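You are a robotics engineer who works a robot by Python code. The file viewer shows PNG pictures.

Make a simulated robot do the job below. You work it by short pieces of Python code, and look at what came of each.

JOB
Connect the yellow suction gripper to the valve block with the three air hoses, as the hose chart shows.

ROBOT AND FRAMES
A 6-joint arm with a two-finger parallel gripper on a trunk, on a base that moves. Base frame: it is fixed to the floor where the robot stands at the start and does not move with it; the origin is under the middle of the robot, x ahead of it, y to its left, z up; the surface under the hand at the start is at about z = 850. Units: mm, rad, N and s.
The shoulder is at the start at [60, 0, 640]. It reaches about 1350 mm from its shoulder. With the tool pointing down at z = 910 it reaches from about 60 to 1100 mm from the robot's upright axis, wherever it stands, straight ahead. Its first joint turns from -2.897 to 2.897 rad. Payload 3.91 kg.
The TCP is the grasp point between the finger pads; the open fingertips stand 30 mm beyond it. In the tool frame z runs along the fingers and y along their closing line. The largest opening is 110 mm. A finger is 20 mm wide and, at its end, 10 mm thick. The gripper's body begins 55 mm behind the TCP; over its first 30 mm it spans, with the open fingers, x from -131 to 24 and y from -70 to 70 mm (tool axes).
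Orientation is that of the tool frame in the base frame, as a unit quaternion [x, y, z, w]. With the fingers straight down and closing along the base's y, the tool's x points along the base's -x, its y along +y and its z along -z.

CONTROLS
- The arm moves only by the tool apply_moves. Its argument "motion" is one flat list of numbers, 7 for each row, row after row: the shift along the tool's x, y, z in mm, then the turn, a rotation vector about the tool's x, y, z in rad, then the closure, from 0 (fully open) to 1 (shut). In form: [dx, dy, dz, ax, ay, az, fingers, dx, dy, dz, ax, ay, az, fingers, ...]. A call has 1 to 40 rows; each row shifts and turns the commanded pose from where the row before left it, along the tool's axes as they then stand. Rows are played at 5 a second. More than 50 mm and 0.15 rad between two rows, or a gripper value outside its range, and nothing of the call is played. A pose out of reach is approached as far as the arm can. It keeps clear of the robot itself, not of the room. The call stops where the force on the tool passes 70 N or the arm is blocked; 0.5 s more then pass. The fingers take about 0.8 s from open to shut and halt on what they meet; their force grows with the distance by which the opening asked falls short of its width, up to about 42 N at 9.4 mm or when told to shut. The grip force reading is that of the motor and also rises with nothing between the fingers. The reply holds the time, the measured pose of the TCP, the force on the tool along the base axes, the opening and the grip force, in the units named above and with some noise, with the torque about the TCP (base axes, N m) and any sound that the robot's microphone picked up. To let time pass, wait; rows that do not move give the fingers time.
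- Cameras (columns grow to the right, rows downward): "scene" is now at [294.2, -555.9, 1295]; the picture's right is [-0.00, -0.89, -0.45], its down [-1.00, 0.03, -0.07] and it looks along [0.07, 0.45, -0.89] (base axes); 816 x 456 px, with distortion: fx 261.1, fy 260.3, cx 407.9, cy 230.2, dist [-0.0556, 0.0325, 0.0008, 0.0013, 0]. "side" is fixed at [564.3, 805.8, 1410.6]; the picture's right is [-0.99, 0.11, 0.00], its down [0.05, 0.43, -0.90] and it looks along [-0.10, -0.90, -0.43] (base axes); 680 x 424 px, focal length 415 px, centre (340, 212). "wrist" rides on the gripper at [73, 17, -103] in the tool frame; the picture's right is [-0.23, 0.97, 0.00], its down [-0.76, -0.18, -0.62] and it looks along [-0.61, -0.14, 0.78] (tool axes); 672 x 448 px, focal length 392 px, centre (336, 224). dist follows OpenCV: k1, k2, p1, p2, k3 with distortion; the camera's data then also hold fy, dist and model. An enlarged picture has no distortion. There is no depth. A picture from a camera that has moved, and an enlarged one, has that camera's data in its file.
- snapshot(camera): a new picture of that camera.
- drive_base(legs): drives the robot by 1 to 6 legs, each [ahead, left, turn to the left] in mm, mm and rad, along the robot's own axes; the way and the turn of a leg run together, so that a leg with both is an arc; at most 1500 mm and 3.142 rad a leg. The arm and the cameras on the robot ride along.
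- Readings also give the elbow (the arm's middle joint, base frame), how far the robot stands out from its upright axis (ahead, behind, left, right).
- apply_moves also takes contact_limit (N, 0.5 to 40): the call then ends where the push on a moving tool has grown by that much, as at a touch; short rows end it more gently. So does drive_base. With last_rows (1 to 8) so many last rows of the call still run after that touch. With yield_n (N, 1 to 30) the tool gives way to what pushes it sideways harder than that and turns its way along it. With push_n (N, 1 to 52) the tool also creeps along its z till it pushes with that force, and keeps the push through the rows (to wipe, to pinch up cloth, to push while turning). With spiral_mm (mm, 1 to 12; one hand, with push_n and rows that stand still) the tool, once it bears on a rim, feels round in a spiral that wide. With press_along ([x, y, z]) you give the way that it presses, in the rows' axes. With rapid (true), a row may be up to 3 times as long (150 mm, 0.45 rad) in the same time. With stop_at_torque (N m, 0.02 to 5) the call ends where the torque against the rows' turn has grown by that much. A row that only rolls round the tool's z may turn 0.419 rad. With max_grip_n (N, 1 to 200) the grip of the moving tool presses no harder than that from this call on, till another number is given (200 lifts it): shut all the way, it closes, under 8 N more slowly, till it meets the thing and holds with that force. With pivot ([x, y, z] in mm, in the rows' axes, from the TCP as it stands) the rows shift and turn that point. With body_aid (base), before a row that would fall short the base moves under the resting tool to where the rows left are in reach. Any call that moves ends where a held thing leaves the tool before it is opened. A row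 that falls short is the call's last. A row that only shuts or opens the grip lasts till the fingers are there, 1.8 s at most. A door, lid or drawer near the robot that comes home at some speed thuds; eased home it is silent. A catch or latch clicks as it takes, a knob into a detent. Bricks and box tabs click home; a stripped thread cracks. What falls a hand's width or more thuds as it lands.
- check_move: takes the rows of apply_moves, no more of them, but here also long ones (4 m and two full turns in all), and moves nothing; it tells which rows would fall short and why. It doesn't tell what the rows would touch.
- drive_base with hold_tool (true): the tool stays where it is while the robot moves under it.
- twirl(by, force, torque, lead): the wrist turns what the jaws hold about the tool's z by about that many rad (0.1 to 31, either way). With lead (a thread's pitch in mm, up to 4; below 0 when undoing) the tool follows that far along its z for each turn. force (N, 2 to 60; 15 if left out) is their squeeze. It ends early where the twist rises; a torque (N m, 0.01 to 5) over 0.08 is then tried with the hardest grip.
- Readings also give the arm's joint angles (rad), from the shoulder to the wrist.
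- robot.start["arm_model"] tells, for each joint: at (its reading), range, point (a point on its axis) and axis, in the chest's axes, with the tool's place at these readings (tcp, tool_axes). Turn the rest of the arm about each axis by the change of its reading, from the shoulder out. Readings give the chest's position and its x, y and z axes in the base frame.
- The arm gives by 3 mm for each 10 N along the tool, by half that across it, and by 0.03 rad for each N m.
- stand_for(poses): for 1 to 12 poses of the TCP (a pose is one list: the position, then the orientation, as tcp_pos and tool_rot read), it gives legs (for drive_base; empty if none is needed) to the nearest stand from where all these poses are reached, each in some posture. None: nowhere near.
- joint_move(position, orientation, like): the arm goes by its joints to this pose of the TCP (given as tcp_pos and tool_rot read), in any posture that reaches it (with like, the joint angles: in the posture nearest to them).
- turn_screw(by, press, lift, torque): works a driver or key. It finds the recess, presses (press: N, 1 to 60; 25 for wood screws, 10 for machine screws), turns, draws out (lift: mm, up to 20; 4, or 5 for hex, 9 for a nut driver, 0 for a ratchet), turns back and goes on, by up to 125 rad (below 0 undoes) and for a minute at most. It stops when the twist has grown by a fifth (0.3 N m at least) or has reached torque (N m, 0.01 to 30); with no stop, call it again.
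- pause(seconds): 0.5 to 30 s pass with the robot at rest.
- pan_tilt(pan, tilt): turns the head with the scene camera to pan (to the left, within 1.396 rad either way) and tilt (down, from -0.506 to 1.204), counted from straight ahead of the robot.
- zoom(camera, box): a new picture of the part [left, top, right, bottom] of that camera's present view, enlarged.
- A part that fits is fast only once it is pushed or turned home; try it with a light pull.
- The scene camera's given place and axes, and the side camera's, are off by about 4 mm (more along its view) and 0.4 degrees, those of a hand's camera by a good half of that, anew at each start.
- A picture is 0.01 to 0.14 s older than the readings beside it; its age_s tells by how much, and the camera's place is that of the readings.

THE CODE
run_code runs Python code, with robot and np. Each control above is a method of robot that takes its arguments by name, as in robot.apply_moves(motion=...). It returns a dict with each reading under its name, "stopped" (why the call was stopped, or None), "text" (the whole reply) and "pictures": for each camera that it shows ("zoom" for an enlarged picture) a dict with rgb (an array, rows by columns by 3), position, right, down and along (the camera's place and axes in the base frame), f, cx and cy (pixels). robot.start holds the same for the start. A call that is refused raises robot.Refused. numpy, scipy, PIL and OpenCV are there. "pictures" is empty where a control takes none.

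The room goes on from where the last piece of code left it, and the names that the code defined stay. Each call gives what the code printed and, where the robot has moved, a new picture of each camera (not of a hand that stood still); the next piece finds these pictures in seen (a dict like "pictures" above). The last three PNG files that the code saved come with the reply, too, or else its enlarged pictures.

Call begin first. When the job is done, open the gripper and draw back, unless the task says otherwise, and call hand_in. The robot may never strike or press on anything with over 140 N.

Request:
begin()

```text
The code runs in /workdir/runs/start0.
time: 0.0
tcp_pos: [177.5, -596.3, 1245.3]
tool_rot: [0.0, 1.0, 0.0, -0.001]
wrist_force: [0.7, 0.6, -0.3]
wrist_torque: [0.01, 0.0, 0.01]
gripper_width: 109.8
finger_force: 0.1
joint angles: [1.379, 0.098, 0.0, 1.133, 0.0, 1.909, -1.379]
elbow: [80.5, -102.1, 1225.5]
robot x, y, heading: [0.1, -0.0, -0.001]
stands out: [310.0, 305.0, 305.0, 666.0]
chest position: [61.8, -0.9, 639.7]
chest axes: [[1.0, 0.0, -0.0014], [0.0, 1.0, 0.0023], [0.0014, -0.0023, 1.0]]
head pan, tilt: [0.471, -0.075]
at 0 s; pictures: scene, wrist, side
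```

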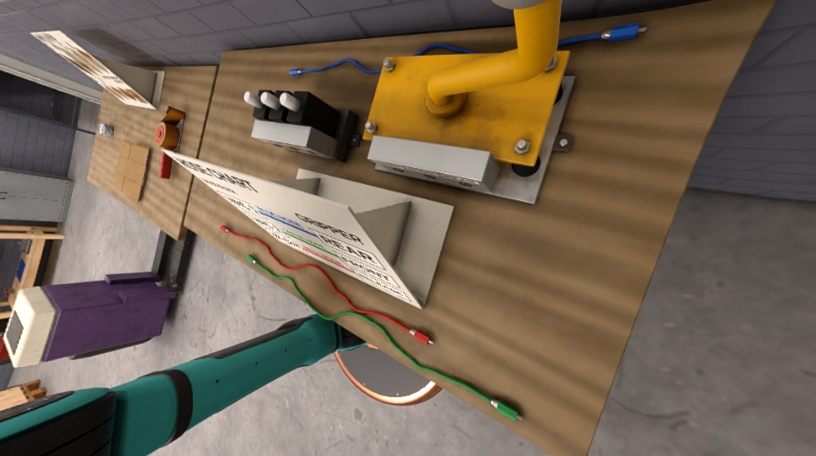

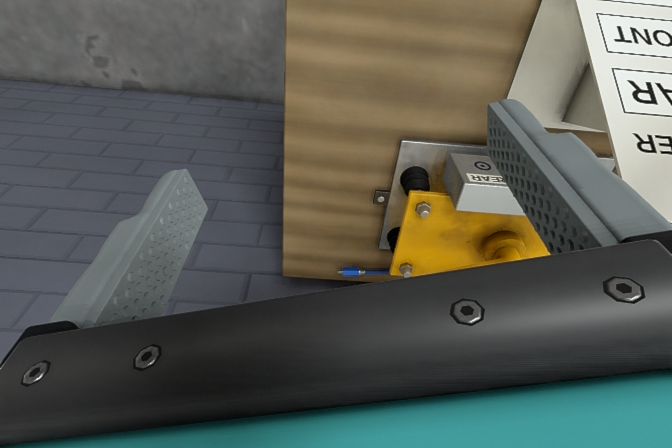

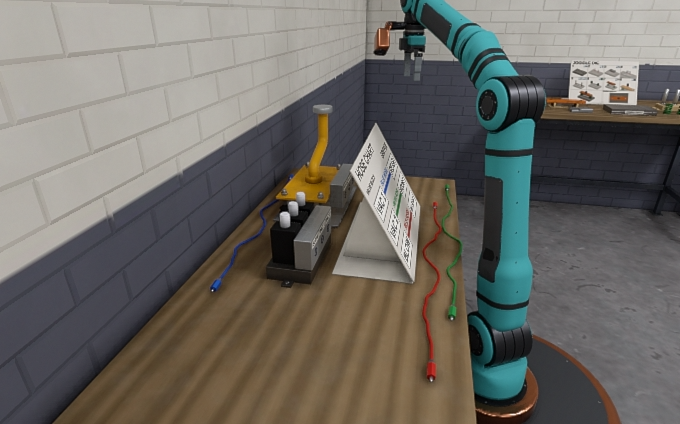

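```python
import json, pprint
s=robot.start
for k,v in s.items():
    if k=='pictures':
        for c,p in v.items():
            print(c,{a:(b if a!='rgb' else b.shape) for a,b in p.items()})
    else: print(k, v)
print([m for m in dir(robot) if not m.startswith('_')])
r=robot.zoom(camera='side',box=[250,100,470,300])
r=robot.zoom(camera='scene',box=[150,130,450,320])
r=robot.zoom(camera='scene',box=[230,30,590,230])
```

```text
stopped None
text time: 0.0
tcp_pos: [177.5, -596.3, 1245.3]
tool_rot: [0.0, 1.0, 0.0, -0.001]
wrist_force: [0.7, 0.6, -0.3]
wrist_torque: [0.01, 0.0, 0.01]
gripper_width: 109.8
finger_force: 0.1
joint angles: [1.379, 0.098, 0.0, 1.133, 0.0, 1.909, -1.379]
elbow: [80.5, -102.1, 1225.5]
robot x, y, heading: [0.1, -0.0, -0.001]
stands out: [310.0, 305.0, 305.0, 666.0]
chest position: [61.8, -0.9, 639.7]
chest axes: [[1.0, 0.0, -0.0014], [0.0, 1.0, 0.0023], [0.0014, -0.0023, 1.0]]
head pan, tilt: [0.471, -0.075]
time 0.0
tcp_pos [177.5, -596.3, 1245.3]
tool_rot [0.0, 1.0, 0.0, -0.001]
wrist_force [0.7, 0.6, -0.3]
wrist_torque [0.01, 0.0, 0.01]
gripper_width 109.8
finger_force 0.1
joint angles [1.379, 0.098, 0.0, 1.133, 0.0, 1.909, -1.379]
elbow [80.5, -102.1, 1225.5]
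robot x, y, heading [0.1, -0.0, -0.001]
stands out [310.0, 305.0, 305.0, 666.0]
chest position [61.8, -0.9, 639.7]
chest axes [[1.0, 0.0, -0.0014], [0.0, 1.0, 0.0023], [0.0014, -0.0023, 1.0]]
head pan, tilt [0.471, -0.075]
scene {'position': array([ 294.2, -555.9, 1295. ]), 'right': array([-5.000e-04, -8.907e-01, -4.546e-01]), 'down': array([-0.9972,  0.0343, -0.0661]), 'along': array([ 0.0745,  0.4533, -0.8883]), 'f': 261.1, 'cx': 407.9, 'cy': 230.2, 'fy': 260.3, 'dist': array([-0.0556,  0.0325,  0.0008,  0.0013,  0.    ]), 'model': 'radial', 'age_s': 0.031, 'rgb': (456, 816, 3)}
wrist {'position': array([ 104.9, -580.9, 1348. ]), 'right': array([0.2279, 0.9737, 0.0016]), 'down': array([ 0.7622, -0.1795,  0.6219]), 'along': array([ 0.6058, -0.1405, -0.7831]), 'f': 392.1, 'cx': 336.0, 'cy': 224.0, 'age_s': 0.041, 'rgb': (448, 672, 3)}
side {'position': array([ 564.3,  805.8, 1410.6]), 'right': array([-0.9943,  0.1063,  0.    ]), 'down': array([ 0.0455,  0.4258, -0.9037]), 'along': array([-0.0961, -0.8986, -0.4282]), 'f': 415.1, 'cx': 340.0, 'cy': 212.0, 'age_s': 0.054, 'rgb': (424, 680, 3)}
arm_model {'at': [1.37829, 0.09739, 0.0, 1.13307, 0.00017, 1.90939, -1.37829], 'range': [[-2.86234, 2.86234], [-1.46608, 2.05949], [0.0, 0.0], [0.03491, 2.56563], [-2.86234, 2.86234], [-2.00713, 2.00713], [-3.00197, 3.00197]], 'point': [[-0.7, 1.2, -149.4], [-0.9, 1.5, 0.6], [2.2, -15.1, 177.6], [18.1, -98.9, 586.4], [46.6, -245.5, 688.8], [113.5, -589.5, 813.8], [113.6, -589.8, 743.8]], 'axis': [[0.0014, -0.0023, -1.0], [0.9815, 0.1913, 0.0009], [0.0, 0.0, 0.0], [0.9815, 0.1913, 0.0009], [0.1798, -0.9245, 0.3361], [0.9815, 0.1913, 0.0011], [0.0018, -0.0039, -1.0]], 'slides': [False, False, False, False, False, False, False], 'tcp': [113.9, -590.3, 608.8], 'tool_axes': [[-1.0, 0.0001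, -0.0018], [0.0001, 1.0, -0.0039], [0.0018, -0.0039, -1.0]]}
['Refused', 'start']
at 0 s; pictures: 002_zoom.png, 003_zoom.png, 004_zoom.png
```

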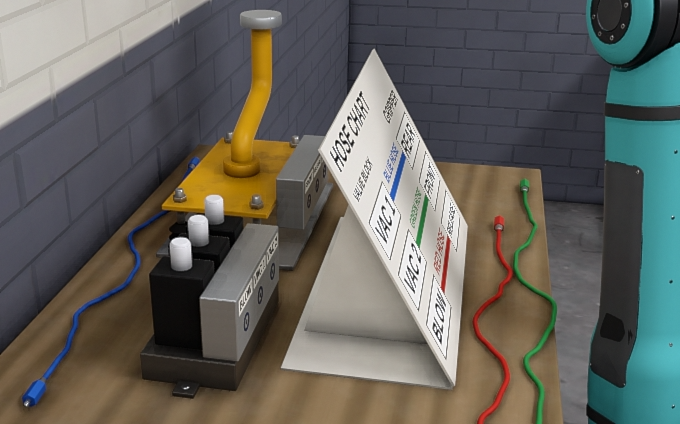

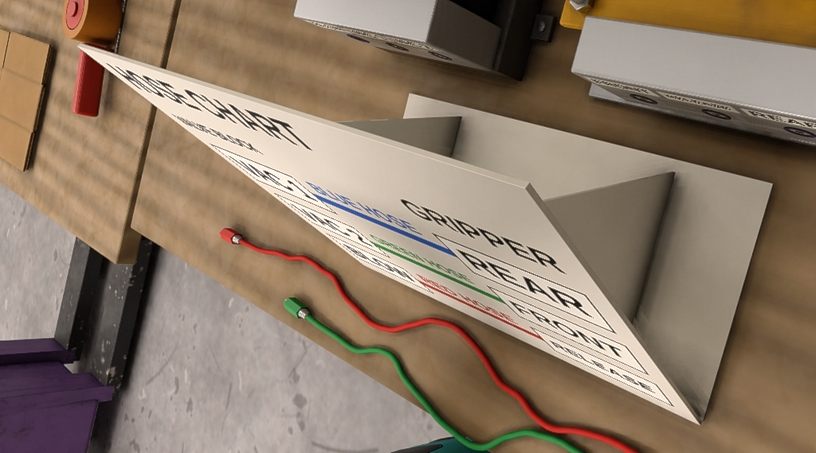

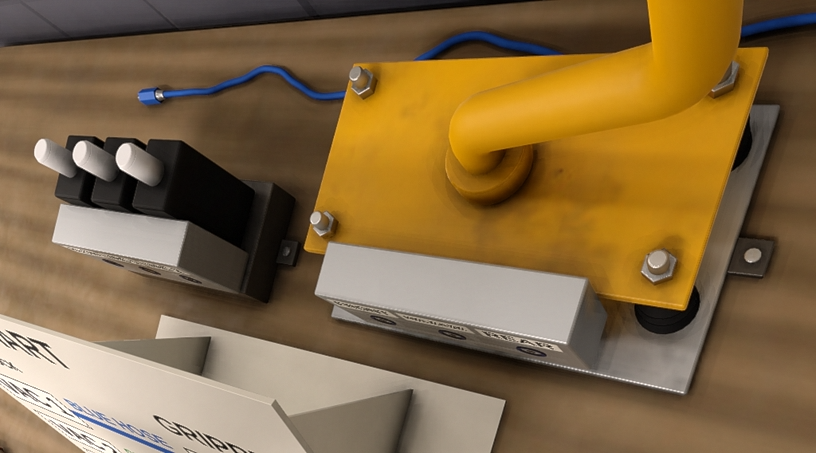

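```python
import numpy as np, cv2
from scipy.spatial.transform import Rotation as Rot
from PIL import Image
np.set_printoptions(precision=3,suppress=True,linewidth=150)
def ray(p,u,v):
    f=p['f']; fy=p.get('fy',f)
    if p.get('dist') is not None:
        K=np.array([[f,0,p['cx']],[0,fy,p['cy']],[0,0,1.]])
        x,y=cv2.undistortPointsIter(np.array([[[u,v]]],float),K,np.array(p['dist'],float),None,None,(3,100,1e-9))[0,0]
    else:
        x=(u-p['cx'])/f; y=(v-p['cy'])/fy
    d=np.array(p['along'])+x*np.array(p['right'])+y*np.array(p['down'])
    return np.array(p['position'],float), d/np.linalg.norm(d)
def onplane(p,u,v,val=850,ax=2):
    o,d=ray(p,u,v); return o+d*(val-o[ax])/d[ax]
def proj(p,X):
    X=np.array(X,float)-p['position']
    z=X@p['along']; x=X@p['right']/z; y=X@p['down']/z
    f=p['f']; fy=p.get('fy',f)
    if p.get('dist') is not None:
        k1,k2,p1,p2,k3=p['dist']; r2=x*x+y*y
        s=1+k1*r2+k2*r2*r2+k3*r2**3
        x,y=x*s+2*p1*x*y+p2*(r2+2*x*x), y*s+p1*(r2+2*y*y)+2*p2*x*y
    return np.array([p['cx']+f*x,p['cy']+fy*y])
def tri(*obs):
    A=np.zeros((3,3));b=np.zeros(3);R=[]
    for p,u,v in obs:
        o,d=ray(p,u,v);M=np.eye(3)-np.outer(d,d);A+=M;b+=M@o;R.append((o,M))
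    X=np.linalg.solve(A,b)
    return X,[round(float(np.linalg.norm(M@(X-o))),1) for o,M in R]
S0=robot.start['pictures']
sc,sd,wr=S0['scene'],S0['side'],S0['wrist']
for n,a,b in [('red near',(223,229),(431,374)),('green +y',(251,259),(452,314)),('red -y',(424,338),(435,206)),('green -y',(508,411),(447,189)),('blue +y',(296,72),(215,287)),
              ('chart top -y',(351,206),(376,124)),('chart top +y',(162,149),(350,169)),('chart bottom -y',(422,307),(420,205)),('chart base +y back',(298,169),(333,273))]:
    print(n,tri((sc,*a),(sd,*b)))
for n,a in [('table corner',(585,455)),('table corner far',(772,0)),('table edge',(185,228)),('t',(222,52)),('blue -y',(622,33)),('chartbase',(453,207)),('chartbase',(298,169)),('chartfront',(422,307)),('grip base',(535,203)),('grip base',(575,77))]:
    print(n,onplane(sc,*a))
for n,a in [('table corner',(455,180)),('edge',(476,423)),('back',(55,423)),('chart',(333,273)),('chart',(414,283)),('valve',(267,279)),('valve',(311,283))]:
    print(n,onplane(sd,*a))
```

```text
red near (array([355.784, 304.179, 858.199]), [1.1, 1.1])
green +y (array([266.065, 155.573, 857.773]), [1.8, 1.8])
red -y (array([ 134.575, -364.615,  858.255]), [1.5, 1.5])
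green -y (array([  44.78 , -504.696,  856.658]), [0.3, 0.3])
blue +y (array([764.534,   2.638, 855.319]), [1.7, 1.7])
chart top -y (array([ 329.283, -409.072, 1117.444]), [3.0, 3.0])
chart top +y (array([ 456.323,  -16.641, 1118.276]), [1.2, 1.2])
chart bottom -y (array([ 187.804, -362.872,  864.496]), [4.4, 4.4])
chart base +y back (array([494.229, -22.627, 856.479]), [1.8, 1.8])
table corner [  11.445 -601.504  850.   ]
table corner far [ 576.892 -787.977  850.   ]
table edge [370.869 567.857 850.   ]
t [973.141 389.631 850.   ]
blue -y [ 602.963 -671.015  850.   ]
chartbase [ 369.897 -418.766  850.   ]
chartbase [499.095 -14.713 850.   ]
chartfront [ 188.781 -357.726  850.   ]
grip base [ 366.619 -551.222  850.   ]
grip base [ 556.559 -614.1    850.   ]
table corner [ -22.156 -604.52   850.   ]
edge [312.451 396.932 850.   ]
back [949.395 328.837 850.   ]
chart [491.706 -31.421 850.   ]
chart [308.832  29.676 850.   ]
valve [648.383 -22.866 850.   ]
valve [546.164   4.303 850.   ]
at 0 s; pictures: none, as the robot has not moved
```

```python
from scipy.optimize import least_squares
AM=robot.start['arm_model']
q_at=np.array(AM['at']);PT=np.array(AM['point']);AX=np.array(AM['axis']);RG=np.array(AM['range'])
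TCP0=np.array(AM['tcp']);TR0=np.array(AM['tool_axes']).T
U_,_,V_=np.linalg.svd(TR0);TR0=U_@V_
ST={'r':robot.start}
def upd(r):
    if 'tcp_pos' in r: ST['r']=r
    return r
def pose():
    r=ST['r'];return np.array(r['tcp_pos'],float),Rot.from_quat(r['tool_rot']).as_matrix()
def chest():
    r=ST['r'];return np.array(r['chest position']),np.array(r['chest axes']).T
def fk(q,ch=None):
    c,C=ch or chest()
    R=np.eye(3);t=np.zeros(3);pts=[]
    for i in range(7):
        pts.append(c+C@(R@PT[i]+t))
        if i==2: continue
        Ri=Rot.from_rotvec(AX[i]/np.linalg.norm(AX[i])*(q[i]-q_at[i])).as_matrix()
        t=R@(PT[i]-Ri@PT[i])+t;R=R@Ri
    return c+C@(R@TCP0+t),C@R@TR0,np.array(pts)
IDX=[0,1,3,4,5,6]
def ik(p,R,q0=None,ch=None):
    q0=np.array(ST['r']['joint angles'] if q0 is None else q0,float)
    def f(x):
        q=q0.copy();q[IDX]=x;a,B,_=fk(q,ch)
        return np.r_[a-p,300*Rot.from_matrix(B@R.T).as_rotvec()]
    x0=np.clip(q0[IDX],RG[IDX,0]+1e-4,RG[IDX,1]-1e-4)
    s=least_squares(f,x0,bounds=(RG[IDX,0],RG[IDX,1]))
    q=q0.copy();q[IDX]=s.x
    return q,np.linalg.norm(s.fun)
TH=np.radians(-17.3)
def setframe(th):
    global TH,TU,TV,TM
    TH=th;TU=np.array([np.cos(TH),np.sin(TH),0]);TV=np.array([-np.sin(TH),np.cos(TH),0]);TM=np.c_[TU,TV,[0,0,1]]
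setframe(TH)
def W(u,v,z): return TM@np.array([u,v,z],float)
def T(X): return TM.T@np.array(X,float)
print(fk(robot.start['joint angles']))
for n,X in [('corner',(11,-601,850)),('corner',(577,-788,850)),('c',(371,568,850)),('c',(973,390,850)),('chart',(329,-409,1117)),('chart',(456,-17,1118))]: print(n,T(X))
r=robot.zoom(camera='side',box=[350,0,470,90])
r=robot.zoom(camera='scene',box=[400,320,540,430])
r=robot.zoom(camera='side',box=[400,290,500,390])
```

```text
(array([ 176.184, -593.129, 1246.649]), array([[-1.   ,  0.   ,  0.   ],
       [ 0.   ,  1.   , -0.001],
       [-0.   , -0.001, -1.   ]]), array([[  60.891,    0.644,  490.304],
       [  60.901,    0.599,  640.305],
       [  64.257,  -16.517,  817.252],
       [  80.717, -101.513, 1225.784],
       [ 109.266, -248.423, 1327.726],
       [ 176.11 , -592.824, 1451.652],
       [ 176.099, -592.955, 1381.651]]))
corner [ 189.225 -570.54   850.   ]
corner [ 785.228 -580.766  850.   ]
c [185.307 652.63  850.   ]
c [813.006 661.702 850.   ]
chart [ 435.743 -292.661 1117.   ]
chart [ 440.426  119.372 1118.   ]
at 0 s; pictures: 005_zoom.png, 006_zoom.png, 007_zoom.png
```

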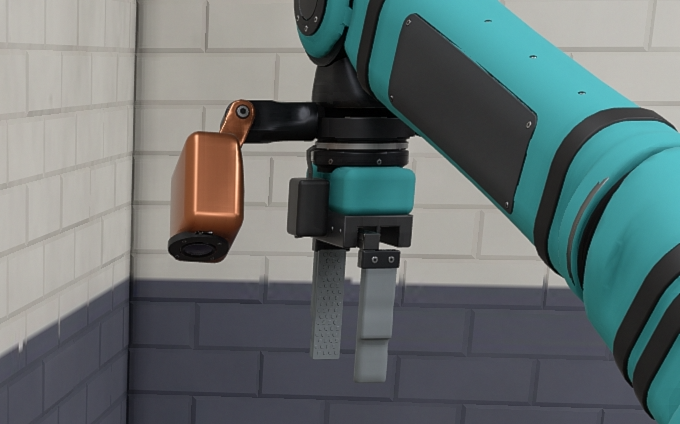

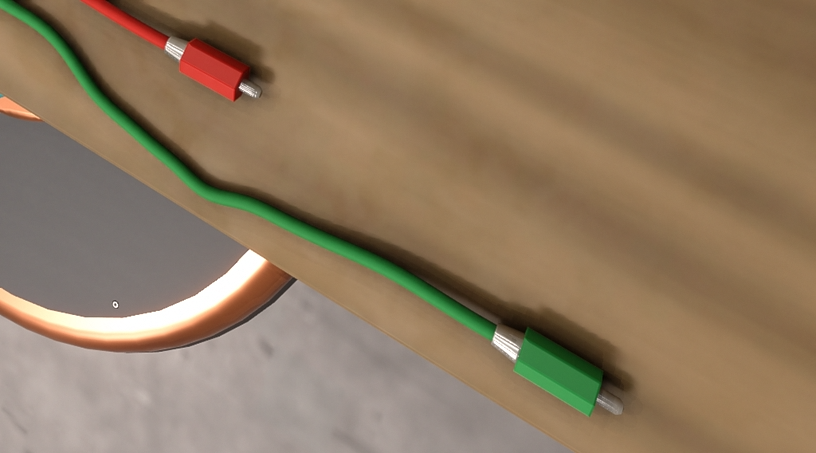

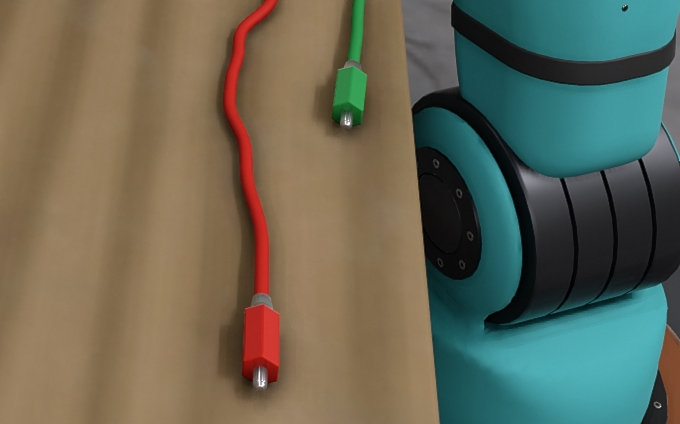

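```python
def brief(r):
    p=np.array(r['tcp_pos']);R=Rot.from_quat(r['tool_rot']).as_matrix()
    print('t',r['time'],'tcpT',T(p),'F',T(r['wrist_force']),'Tq',T(r['wrist_torque']),'w',r['gripper_width'],'ff',r['finger_force'],'stop',r['stopped'],'q',r['joint angles'])
    ex=[l for l in r['text'].split('\n') if l.split(':')[0] not in ('time','tcp_pos','tool_rot','wrist_force','wrist_torque','gripper_width','finger_force','joint angles','elbow','robot x, y, heading','stands out','chest position','chest axes','head pan, tilt')]
    if ex: print('   ',ex)
r=upd(robot.drive_base(legs=[[-124,39,0],[0,0,-0.302]]))
brief(r);print(r['text'])
```

```text
t 2.2 tcpT [  45.51  -595.716 1244.7  ] F [-1.044 -0.011  0.   ] Tq [ 0.006 -0.019  0.   ] w 109.8 ff 0.0 stop None q [1.377, 0.098, 0.0, 1.133, 0.002, 1.911, -1.377]
time: 2.2
tcp_pos: [-133.7, -582.3, 1244.7]
tool_rot: [0.151, 0.988, 0.001, 0.0]
wrist_force: [-1.0, 0.3, 0.0]
wrist_torque: [0.0, -0.02, 0.0]
gripper_width: 109.8
finger_force: 0.0
joint angles: [1.377, 0.098, 0.0, 1.133, 0.002, 1.911, -1.377]
elbow: [-80.5, -81.7, 1225.0]
robot x, y, heading: [-127.7, 36.7, -0.302]
stands out: [310.0, 305.0, 305.0, 666.0]
chest position: [-68.6, 19.6, 639.7]
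chest axes: [[0.9546, -0.298, -0.001], [0.298, 0.9546, 0.0025], [0.0002, -0.0027, 1.0]]
head pan, tilt: [0.471, -0.075]
at 2 s; pictures: scene, wrist, side
```

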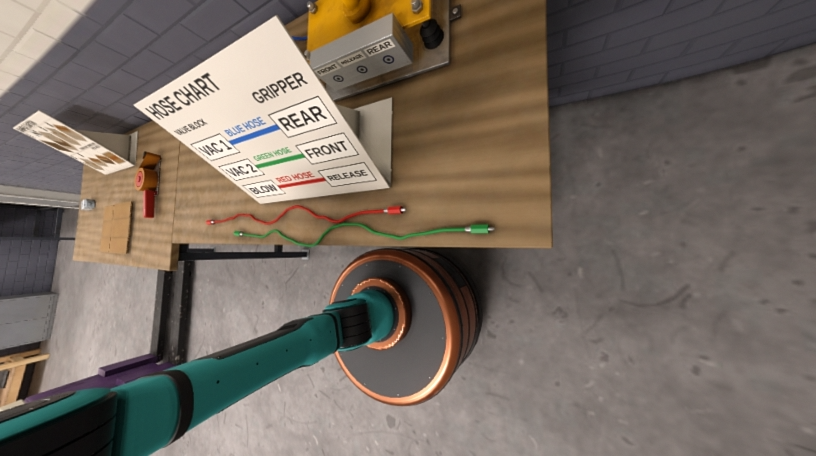

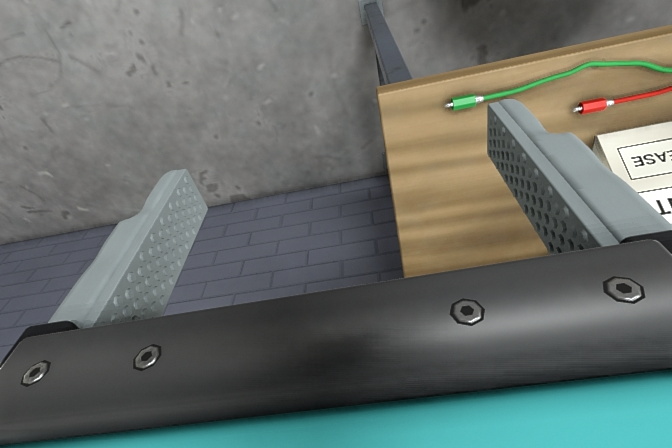

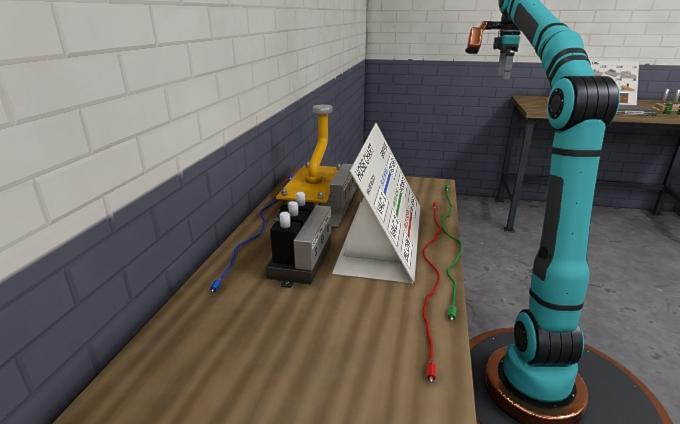

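```python
P1=dict(seen)
z1=robot.zoom(camera='scene',box=[120,10,420,215])['pictures']['zoom']
z2=robot.zoom(camera='scene',box=[295,0,465,110])['pictures']['zoom']
z3=robot.zoom(camera='side',box=[255,155,385,295])['pictures']['zoom']
print({a:(b if a!='rgb' else b.shape) for a,b in z2.items()})
```

```text
{'position': array([ -10.7, -579.4, 1295.1]), 'right': array([-0.266, -0.85 , -0.456]), 'down': array([-0.942,  0.33 , -0.067]), 'along': array([ 0.207,  0.412, -0.887]), 'f': 1027.1, 'cx': 522.1, 'cy': 932.8, 'age_s': 0.025, 'rgb': (453, 816, 3)}
at 2 s; pictures: 010_zoom.png, 011_zoom.png, 012_zoom.png
```

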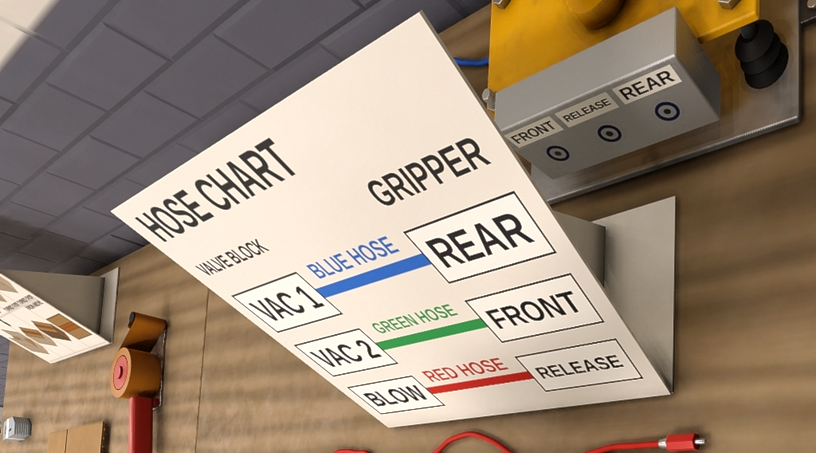

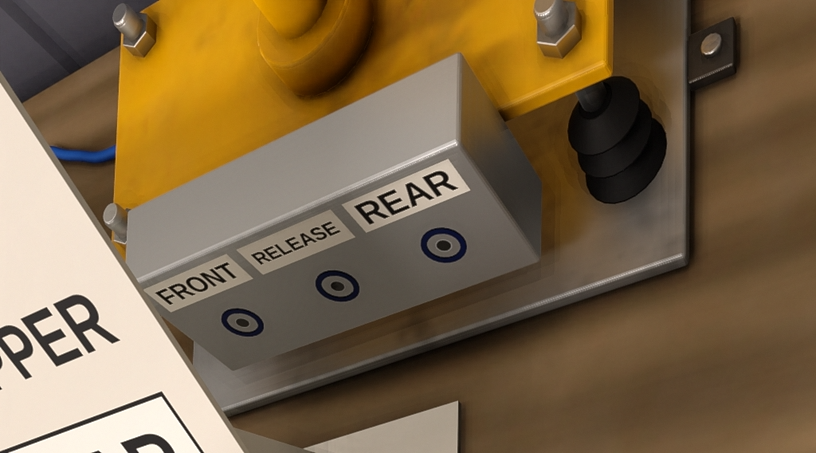

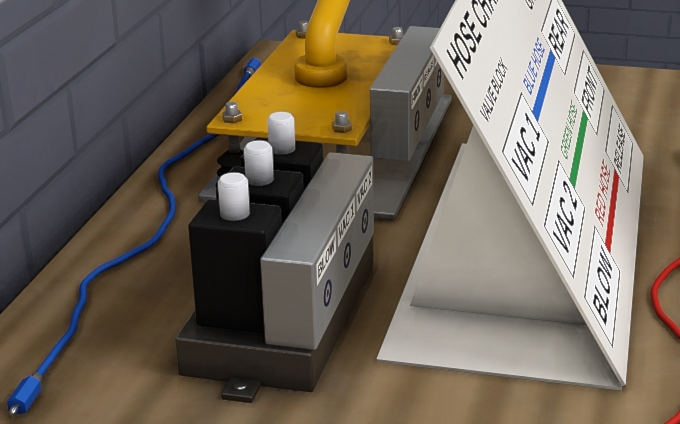

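```python
def tT(*o):
    X,e=tri(*o);return T(X),e
for n,a,b in [('FRONT',(242,322),(417,122)),('RELEASE',(337,286),(428,103)),('REAR',(443,245),(439,86)),('blk top front -v',(458,142),(439,28)),('blk top back -v',(459,53),(407,26)),('blk top front +v',(122,284),(410,90)),('blk bottom +v',(233,369),(409,160)),
   ('nut -v front',(547,6),(398,29)),('nut +v front',(113,210),(342,114))]:
    print(n,tT((z2,*a),(z3,*b)))
print('chart top -v',tT((z1,419,12),(sc,351,206),(sd,376,124)))
print('chart top +v',tT((z1,111,210),(sc,162,149),(sd,350,169)))
print('chart bot -v',tT((z1,672,393),(sc,422,307),(z3,645,155)))
print('chart bot +v',tT((z1,388,427),(z3,624,386)))
print('chart back -v',tT((z1,676,196),(sc,453,207)))
print('chart back +v',tT((z3,378,359),(sc,298,169)))
print('gusset +v foot',tT((z3,413,305),(sc,319,178)))
print('gusset -v foot',tT((z1,606,226),(sc,411,202)))
print('pole base',tT((z3,321,65),(sc,446,95)))
print('pole top',tT((sd,322,108),(sc,524,-10)))
print('silencer -v',tT((z3,282,115),(sc,286,98)))
print('silencer +v',tT((z3,233,178),(sc,249,96)))
print('valve face top +v',tT((z3,311,265),(sc,251,136)))
print('valve face top -v',tT((z3,373,156),(sc,299,147)))
for n,a in [('BLOW',(327,293)),('VAC1',(347,255)),('VAC2',(365,221))]:
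    o,d=ray(z3,*a);o=T(o);d=T(d)
    print(n,[o+d*(u-o[0])/d[0] for u in (520,525)])
```

```text
FRONT (array([ 509.232, -204.147,  917.815]), [1.2, 1.2])
RELEASE (array([ 509.021, -262.432,  915.704]), [2.1, 2.1])
REAR (array([ 508.469, -321.21 ,  913.348]), [3.7, 3.7])
blk top front -v (array([ 511.277, -357.307,  963.167]), [1.8, 1.8])
blk top back -v (array([ 547.758, -358.039,  963.485]), [0.9, 0.9])
blk top front +v (array([ 510.021, -171.412,  964.697]), [0.9, 0.9])
blk bottom +v (array([ 510.738, -171.988,  889.876]), [0.7, 0.7])
nut -v front (array([ 564.994, -390.588,  948.744]), [0.1, 0.1])
nut +v front (array([ 571.032, -142.749,  946.859]), [1.4, 1.4])
chart top -v (array([ 436.064, -292.314, 1117.85 ]), [0.7, 3.0, 3.1])
chart top +v (array([ 439.903,  121.44 , 1117.844]), [1.5, 1.9, 1.0])
chart bot -v (array([ 285.481, -291.452,  859.702]), [2.5, 5.3, 5.3])
chart bot +v (array([288.2  , 127.508, 856.708]), [1.4, 1.4])
chart back -v (array([ 477.892, -292.917,  854.434]), [1.6, 1.6])
chart back +v (array([479.062, 126.644, 855.595]), [1.4, 1.4])
gusset +v foot (array([468.035,  44.007, 857.145]), [2.7, 2.7])
gusset -v foot (array([ 468.436, -210.697,  855.94 ]), [1.8, 1.8])
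pole base (array([ 625.325, -267.263,  947.575]), [2.7, 2.7])
pole top (array([ 613.834, -390.075, 1131.11 ]), [10.5, 10.5])
silencer -v (array([ 585.034,    8.096, 1006.387]), [1.5, 1.5])
silencer +v (array([ 587.832,  129.594, 1004.906]), [1.2, 1.2])
valve face top +v (array([518.765, 170.87 , 960.912]), [1.9, 1.9])
valve face top -v (array([511.137,  -7.139, 968.191]), [1.3, 1.3])
BLOW [array([520.   , 117.374, 905.183]), array([525.   ,  98.814, 893.741])]
VAC1 [array([520.   ,  50.252, 902.428]), array([525.   ,  30.173, 890.923])]
VAC2 [array([520.   , -17.658, 899.447]), array([525.   , -39.274, 887.875])]
at 2 s; pictures: none, as the robot has not moved
```

```python
G={'g':0.0}
def rows_to(p0,R0,p1,R1,g,step=40,astep=0.12,n=None):
    rv=Rot.from_matrix(R0.T@R1).as_rotvec()
    n=n or int(max(1,np.ceil(np.linalg.norm(p1-p0)/step),np.ceil(np.linalg.norm(rv)/astep)))
    rows=[];R=R0.copy();dR=Rot.from_rotvec(rv/n).as_matrix()
    for i in range(n):
        rows.append(list(R.T@((p1-p0)/n))+list(rv/n)+[g]);R=R@dR
    return rows
def segpts(a,b,n=12): return a+(b-a)*np.linspace(0,1,n)[:,None]
def boxd(P,lo,hi):
    d=np.maximum(np.maximum(np.array(lo)-P,P-np.array(hi)),0);return np.linalg.norm(d,axis=1).min()
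OBS={'table':([186,-580,810],[800,1700,850]),'wall':([800,-2000,0],[900,2000,3000]),'valve':([510,-15,850],[625,180,1010]),'grip':([510,-415,850],[720,-120,965]),'pole':([600,-420,950],[650,-245,1140]),'chart':([286,-292,850],[480,127,1120])}
def armclear(q,ch=None):
    p,R,pts=fk(q,ch);pts=pts@TM
    out={}
    for nm,a,b,rad in [('upper',pts[1],pts[3],68),('fore1',pts[3],pts[4],70),('fore',pts[4],pts[5],58),('wrist',pts[5],pts[6],55)]:
        P=segpts(a,b,25)
        for k,(lo,hi) in OBS.items(): out[nm+'-'+k]=boxd(P,lo,hi)-rad
    k=min(out,key=out.get);return k,round(out[k])
def plan(wps,step=40,astep=0.12,g=None,verbose=True):
    p0,R0=pose();q=np.array(ST['r']['joint angles']);rows=[];worst=('',999);err=0;dq=0
    g=G['g'] if g is None else g
    for p1,R1 in wps:
        p1=p0 if p1 is None else np.array(p1,float);R1=R0 if R1 is None else R1
        rs=rows_to(p0,R0,p1,R1,g,step,astep);rows+=rs
        rv=Rot.from_matrix(R0.T@R1).as_rotvec()
        m=int(max(1,np.ceil(np.linalg.norm(p1-p0)/50),np.ceil(np.linalg.norm(rv)/0.15)))
        for s in np.linspace(0,1,m+1)[1:]:
            qn,e=ik(p0+(p1-p0)*s,R0@Rot.from_rotvec(rv*s).as_matrix(),q);err=max(err,e);dq=max(dq,abs(qn-q).max());q=qn
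            c=armclear(q)
            if c[1]<worst[1]: worst=c
        p0,R0=p1,R1
    if verbose: print('plan rows',len(rows),'ikerr %.1f'%err,'maxdq %.2f'%dq,'clear',worst,'qend',q)
    return rows,err,worst
def play(rows,quiet=False,**kw):
    for i in range(0,len(rows),40):
        r=upd(robot.apply_moves(motion=[float(x) for row in rows[i:i+40] for x in row],**kw))
        if r['stopped']: break
    if not quiet or r['stopped']: brief(r)
    return r
def go(*wps,step=40,astep=0.12,g=None,minclear=10,quiet=False,**kw):
    if g is not None: G['g']=g
    rows,err,worst=plan(wps,step,astep,verbose=not quiet)
    if err>2 or worst[1]<minclear: raise RuntimeError('unsafe plan %s %s'%(err,worst))
    return play(rows,quiet=quiet,**kw)
def grip(w=None,c=None,n=1,**kw):
    G['g']=c if c is not None else 1-w/110
    return play([[0,0,0,0,0,0,G['g']]]*n,**kw)
def Rdown(yaw,pitch=0,roll=0):
    # tool x along bench direction yaw (deg, 0=+u, 90=+v); pitch>0 lifts the +x side (fingers lean to +x); roll about tool x
    a=np.radians(yaw);x=np.array([np.cos(a),np.sin(a),0]);z=np.array([0,0,-1.]);y=np.cross(z,x)
    return TM@np.c_[x,y,z]@Rot.from_euler('XY',[roll,pitch],degrees=True).as_matrix()
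def intool(p):
    t,R=pose();return R.T@(p['position']-t),R.T@p['along']
def snap(c): 
    return robot.snapshot(camera=c)['pictures'][c]
def zoom(c,box): return robot.zoom(camera=c,box=[float(b) for b in box])['pictures']['zoom']
r=upd(robot.pan_tilt(pan=0,tilt=0));print(intool(r['pictures']['scene']))
zoom('side',[440,0,560,90])
r=upd(robot.pan_tilt(pan=0,tilt=0.8));print(intool(r['pictures']['scene']))
zoom('side',[440,0,560,90])
print(Rdown(180))
```

```text
Traceback (most recent call last):
  File "code7", line 59, in <module>
    r=upd(robot.pan_tilt(pan=0,tilt=0));print(intool(r['pictures']['scene']))
                                                     ~~~~~~~~~~~~~^^^^^^^^^
KeyError: 'scene'
at 3 s; pictures: scene, wrist, side
```

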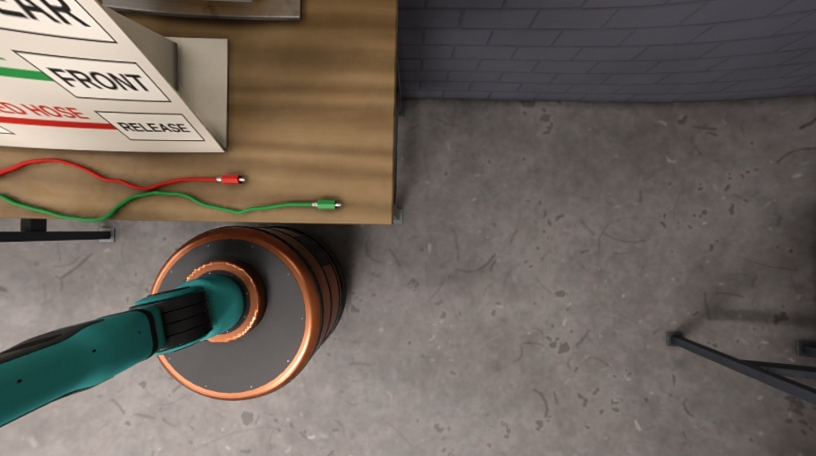

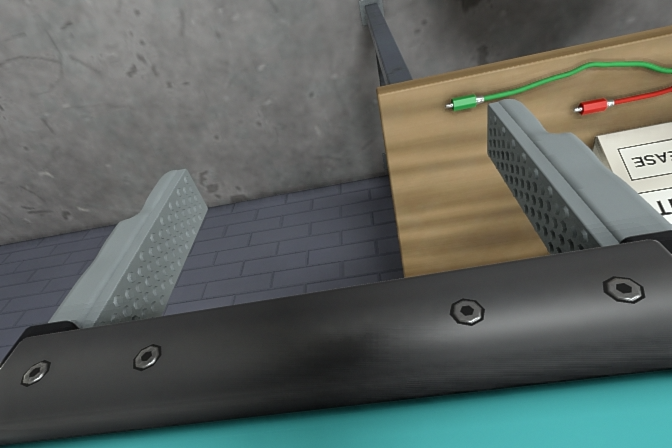

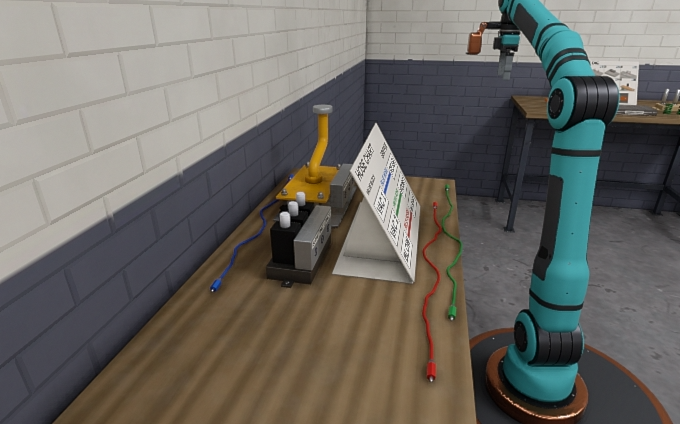

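```python
print(intool(seen['scene']))
zoom('side',[440,0,560,90])
r=upd(robot.pan_tilt(pan=0,tilt=0.8));print(r['text']);print(intool(snap('scene')))
zoom('side',[440,0,560,90])
print(Rdown(180))
```

```text
(array([-109.847,   -0.998,  -38.335]), array([0.001, 0.001, 1.   ]))
time: 4.8
tcp_pos: [-133.5, -582.4, 1244.6]
tool_rot: [0.15, 0.989, 0.001, 0.0]
wrist_force: [1.2, 0.7, 0.2]
wrist_torque: [0.0, -0.01, -0.02]
gripper_width: 109.8
finger_force: 0.0
joint angles: [1.377, 0.098, 0.0, 1.133, 0.0, 1.911, -1.379]
elbow: [-80.5, -81.7, 1225.0]
robot x, y, heading: [-127.7, 36.7, -0.302]
stands out: [305.0, 305.0, 305.0, 666.0]
chest position: [-68.3, 19.6, 639.7]
chest axes: [[0.9546, -0.298, -0.0014], [0.298, 0.9546, 0.0024], [0.0006, -0.0027, 1.0]]
head pan, tilt: [0.0, 0.532]
cut short: leg 1
(array([-59.97 ,  -0.882, -38.32 ]), array([0.509, 0.001, 0.861]))
[[-0.955  0.297  0.   ]
 [ 0.297  0.955  0.   ]
 [ 0.     0.    -1.   ]]
at 5 s; pictures: scene, wrist, side, 015_zoom.png, 018_zoom.png
```

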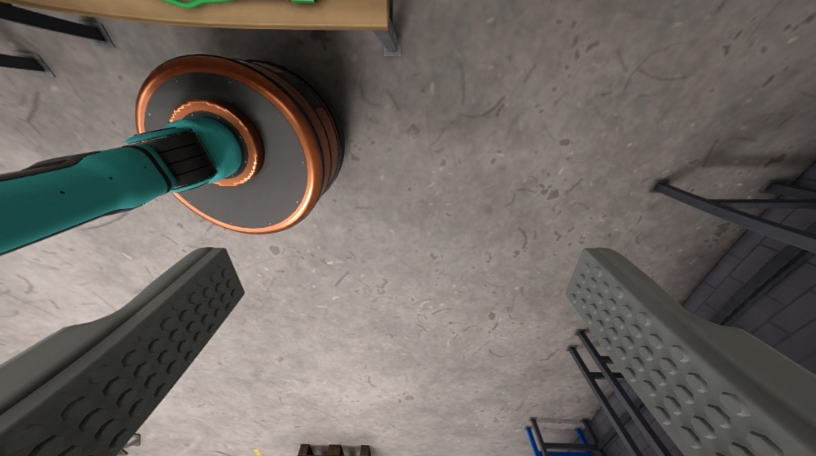

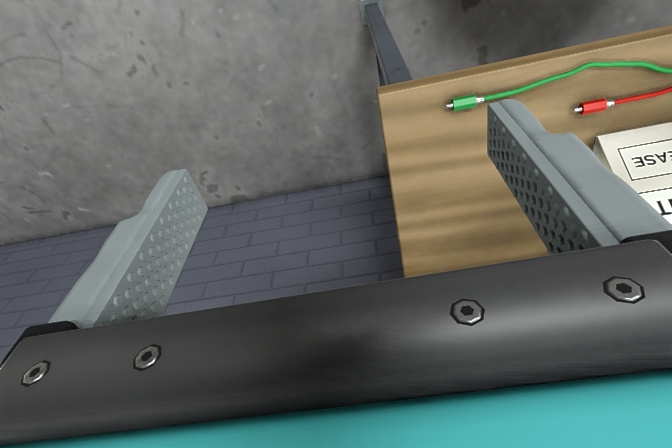

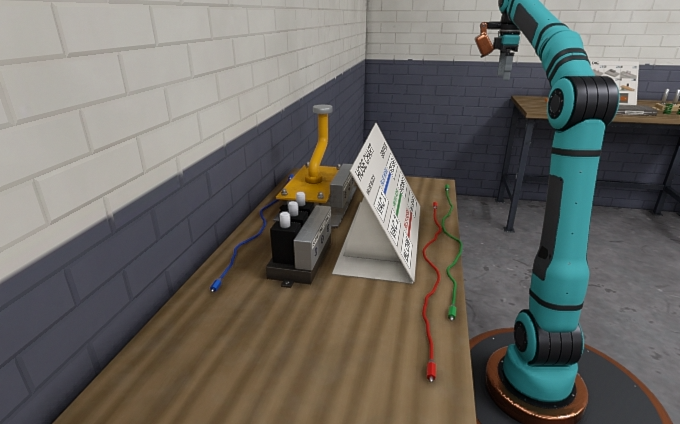

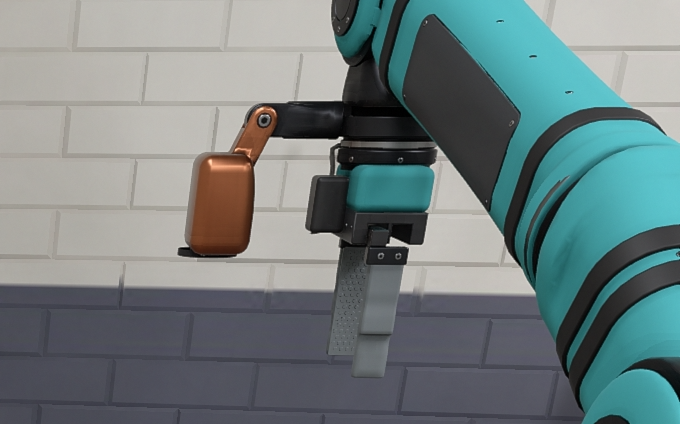

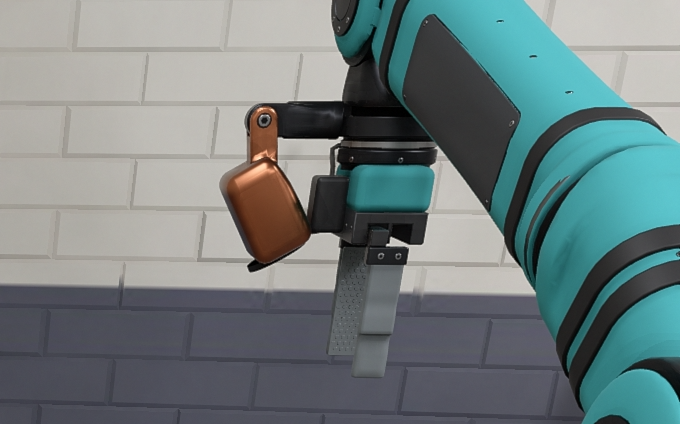

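```python
r=upd(robot.pan_tilt(pan=0,tilt=0.0))
go((W(250,-400,1320),Rdown(180)),(W(380,-80,1320),Rdown(180)))
A1=snap('scene');Image.fromarray(A1['rgb']).save('a1.png')
go((W(380,400,1320),Rdown(180)))
```

```text
plan rows 17 ikerr 9.7 maxdq 0.11 clear ('upper-table', 181) qend [ 0.174 -0.104  0.     1.212 -0.     2.007 -0.175]
Traceback (most recent call last):
  File "code9", line 3, in <module>
    go((W(250,-400,1320),Rdown(180)),(W(380,-80,1320),Rdown(180)))
    ~~^^^^^^^^^^^^^^^^^^^^^^^^^^^^^^^^^^^^^^^^^^^^^^^^^^^^^^^^^^^^
  File "code7", line 45, in go
    if err>2 or worst[1]<minclear: raise RuntimeError('unsafe plan %s %s'%(err,worst))
                                   ^^^^^^^^^^^^^^^^^^^^^^^^^^^^^^^^^^^^^^^^^^^^^^^^^^^
RuntimeError: unsafe plan 9.724555242744264 ('upper-table', 181)
at 6 s; pictures: scene, wrist, side
```

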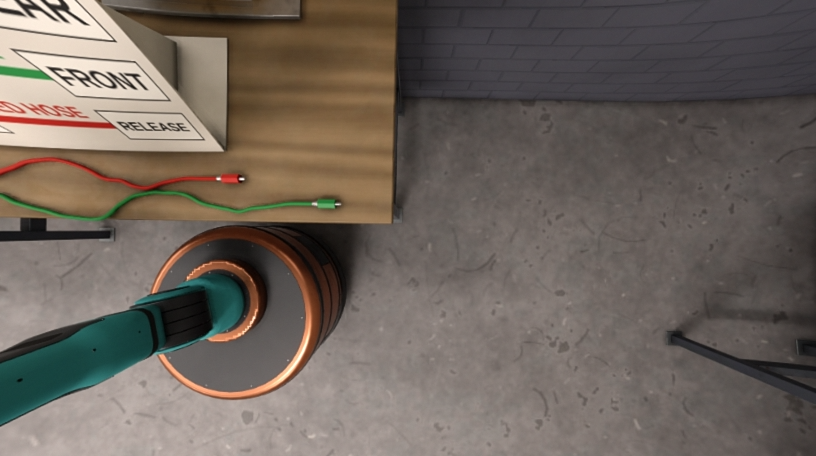

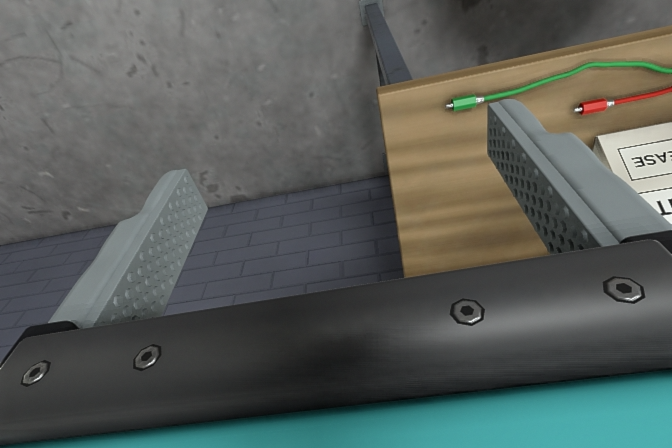

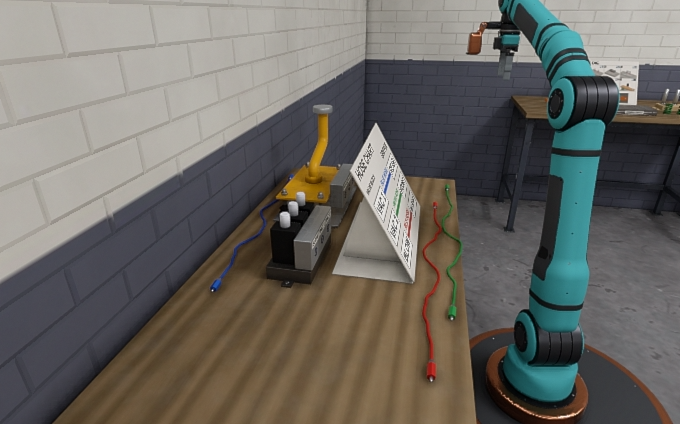

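```python
def chest_at(u,v,head=0):
    a=TH+np.radians(head);C=Rot.from_euler('z',a).as_matrix()
    return W(u,v,0)+C@np.array([61.8,-0.9,639.7]),C
def ikany(p,R,ch=None):
    c,C=ch or chest();d=C.T@(p-c);q1=-np.arctan2(d[1],d[0]);best=None
    for q6 in (0,-2,2):
        q,e=ik(p,R,[q1,0.1,0,1.4,0,1.5,q6],ch)
        if best is None or e<best[1]-0.01: best=(q,e)
    return best
for bu,bv in [(-133,0),(-133,300),(-60,400),(-250,0)]:
    ch=chest_at(bu,bv)
    for z in (1105,1160,1280):
        for pit in (0,-20,20):
            R=Rdown(90,pit,30);q,e=ikany(W(430,-82,z),R,ch)
            print(bu,bv,z,pit,T(R[:,2]),q,round(e,1),armclear(q,ch))
go((W(250,-400,1260),Rdown(180)),(W(380,-80,1250),Rdown(180)))
A1=snap('scene');Image.fromarray(A1['rgb']).save('a1.png')
go((W(380,400,1250),Rdown(180)))
```

```text
-133 0 1105 0 [-0.5    0.    -0.866] [ 0.139  0.005  0.     1.575 -0.077  2.007  1.412] 26.6 ('wrist-chart', 38)
-133 0 1105 -20 [-0.47  -0.342 -0.814] [ 0.024  0.     0.     1.59  -0.404  2.007  1.358] 9.3 ('wrist-chart', 37)
-133 0 1105 20 [-0.47   0.342 -0.814] [0.249 0.007 0.    1.596 0.258 2.007 1.484] 37.2 ('wrist-chart', 27)
-133 0 1160 0 [-0.5    0.    -0.866] [ 0.139 -0.014  0.     1.51  -0.082  2.007  1.403] 55.9 ('wrist-chart', 81)
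-133 0 1160 -20 [-0.47  -0.342 -0.814] [ 0.029 -0.017  0.     1.522 -0.426  2.007  1.314] 36.4 ('wrist-chart', 82)
-133 0 1160 20 [-0.47   0.342 -0.814] [ 0.247 -0.012  0.     1.531  0.274  2.007  1.513] 65.8 ('wrist-chart', 72)
-133 0 1280 0 [-0.5    0.    -0.866] [ 0.141 -0.034  0.     1.349 -0.097  2.007  1.38 ] 119.3 ('wrist-chart', 174)
-133 0 1280 -20 [-0.47  -0.342 -0.814] [ 0.036 -0.03   0.     1.35  -0.49   2.007  1.205] 94.0 ('wrist-chart', 179)
-133 0 1280 20 [-0.47   0.342 -0.814] [ 0.243 -0.032  0.     1.368  0.324  2.007  1.589] 126.9 ('wrist-chart', 167)
-133 300 1105 0 [-0.5    0.    -0.866] [ 0.566  0.201  0.     1.335 -0.305  2.007  0.925] 12.4 ('wrist-chart', 43)
-133 300 1105 -20 [-0.47  -0.342 -0.814] [ 0.482  0.142  0.     1.423 -0.569  1.838  0.912] 0.0 ('wrist-chart', 41)
-133 300 1105 20 [-0.47   0.342 -0.814] [ 0.648  0.2    0.     1.375 -0.013  2.007  1.012] 64.4 ('wrist-chart', 19)
-133 300 1160 0 [-0.5    0.    -0.866] [ 0.566  0.182  0.     1.273 -0.322  2.007  0.895] 39.4 ('wrist-chart', 88)
-133 300 1160 -20 [-0.47  -0.342 -0.814] [ 0.483  0.156  0.     1.303 -0.588  1.926  0.852] 0.0 ('wrist-chart', 95)
-133 300 1160 20 [-0.47   0.342 -0.814] [ 0.648  0.178  0.     1.317 -0.014  2.007  1.011] 92.5 ('wrist-chart', 64)
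-133 300 1280 0 [-0.5    0.    -0.866] [ 0.566  0.161  0.     1.117 -0.373  2.007  0.818] 98.6 ('upper-table', 143)
-133 300 1280 -20 [-0.47  -0.342 -0.814] [ 0.484  0.179  0.     1.07  -0.65   2.007  0.714] 31.4 ('upper-table', 136)
-133 300 1280 20 [-0.47   0.342 -0.814] [ 0.649  0.149  0.     1.173 -0.017  2.007  1.007] 154.5 ('upper-table', 148)
-60 400 1105 0 [-0.5    0.    -0.866] [ 0.738  0.221  0.     1.302 -0.377  1.996  0.741] 0.0 ('wrist-chart', 48)
-60 400 1105 -20 [-0.47  -0.342 -0.814] [ 0.666  0.13   0.     1.438 -0.602  1.734  0.757] 0.0 ('wrist-chart', 41)
-60 400 1105 20 [-0.47   0.342 -0.814] [ 0.811  0.222  0.     1.345 -0.132  2.007  0.811] 62.8 ('wrist-chart', 20)
-60 400 1160 0 [-0.5    0.    -0.866] [ 0.738  0.207  0.     1.232 -0.396  2.007  0.704] 23.4 ('upper-table', 69)
-60 400 1160 -20 [-0.47  -0.342 -0.814] [ 0.666  0.144  0.     1.319 -0.614  1.82   0.696] 0.0 ('upper-table', 78)
-60 400 1160 20 [-0.47   0.342 -0.814] [ 0.811  0.201  0.     1.288 -0.141  2.007  0.797] 90.5 ('wrist-chart', 65)
-60 400 1280 0 [-0.5    0.    -0.866] [ 0.738  0.19   0.     1.071 -0.452  2.007  0.614] 81.2 ('upper-table', 72)
-60 400 1280 -20 [-0.47  -0.342 -0.814] [ 0.667  0.213  0.     1.003 -0.669  2.007  0.539] 3.8 ('upper-table', 65)
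-60 400 1280 20 [-0.47   0.342 -0.814] [ 0.81   0.172  0.     1.144 -0.171  2.007  0.759] 151.7 ('upper-table', 78)
-250 0 1105 0 [-0.5    0.    -0.866] [ 0.116  0.189  0.     1.361 -0.066  2.007  1.435] 37.7 ('wrist-chart', 34)
-250 0 1105 -20 [-0.47  -0.342 -0.814] [ 0.02   0.189  0.     1.371 -0.41   2.007  1.348] 19.6 ('wrist-chart', 34)
-250 0 1105 20 [-0.47   0.342 -0.814] [0.211 0.189 0.    1.381 0.289 2.007 1.539] 44.3 ('wrist-chart', 26)
-250 0 1160 0 [-0.5    0.    -0.866] [ 0.116  0.168  0.     1.302 -0.071  2.007  1.428] 65.8 ('wrist-chart', 79)
-250 0 1160 -20 [-0.47  -0.342 -0.814] [ 0.021  0.17   0.     1.308 -0.433  2.007  1.307] 45.6 ('wrist-chart', 79)
-250 0 1160 20 [-0.47   0.342 -0.814] [0.211 0.169 0.    1.321 0.307 2.007 1.568] 71.4 ('wrist-chart', 71)
-250 0 1280 0 [-0.5    0.    -0.866] [ 0.116  0.142  0.     1.153 -0.084  2.007  1.409] 127.8 ('wrist-chart', 171)
-250 0 1280 -20 [-0.47  -0.342 -0.814] [ 0.021  0.152  0.     1.147 -0.502  2.007  1.203] 102.3 ('wrist-chart', 175)
-250 0 1280 20 [-0.47   0.342 -0.814] [0.213 0.145 0.    1.169 0.364 2.007 1.646] 130.7 ('wrist-chart', 165)
plan rows 17 ikerr 0.0 maxdq 0.11 clear ('upper-table', 182) qend [ 0.174 -0.151  0.     1.391 -0.     1.902 -0.175]
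t 10.9 tcpT [ 378.753  -78.416 1251.2  ] F [-0.191 -0.059 -0.1  ] Tq [-0.004 -0.022 -0.03 ] w 109.8 ff 0.0 stop None q [0.175, -0.154, 0.0, 1.386, 0.002, 1.909, -0.173]
    ["joints allow a turn about the tool's z of: [2.618, -2.269]"]
plan rows 12 ikerr 0.0 maxdq 0.11 clear ('upper-table', 159) qend [-0.724  0.094  0.     1.128  0.001  1.918  0.724]
t 14.4 tcpT [ 381.614  399.663 1251.   ] F [-0.376  0.197  0.1  ] Tq [0.054 0.027 0.02 ] w 109.8 ff 0.0 stop None q [-0.724, 0.098, 0.0, 1.121, 0.0, 1.923, 0.724]
    ["joints allow a turn about the tool's z of: [1.745, -3.142]"]
at 14 s; pictures: scene, wrist, side, a1.png
```

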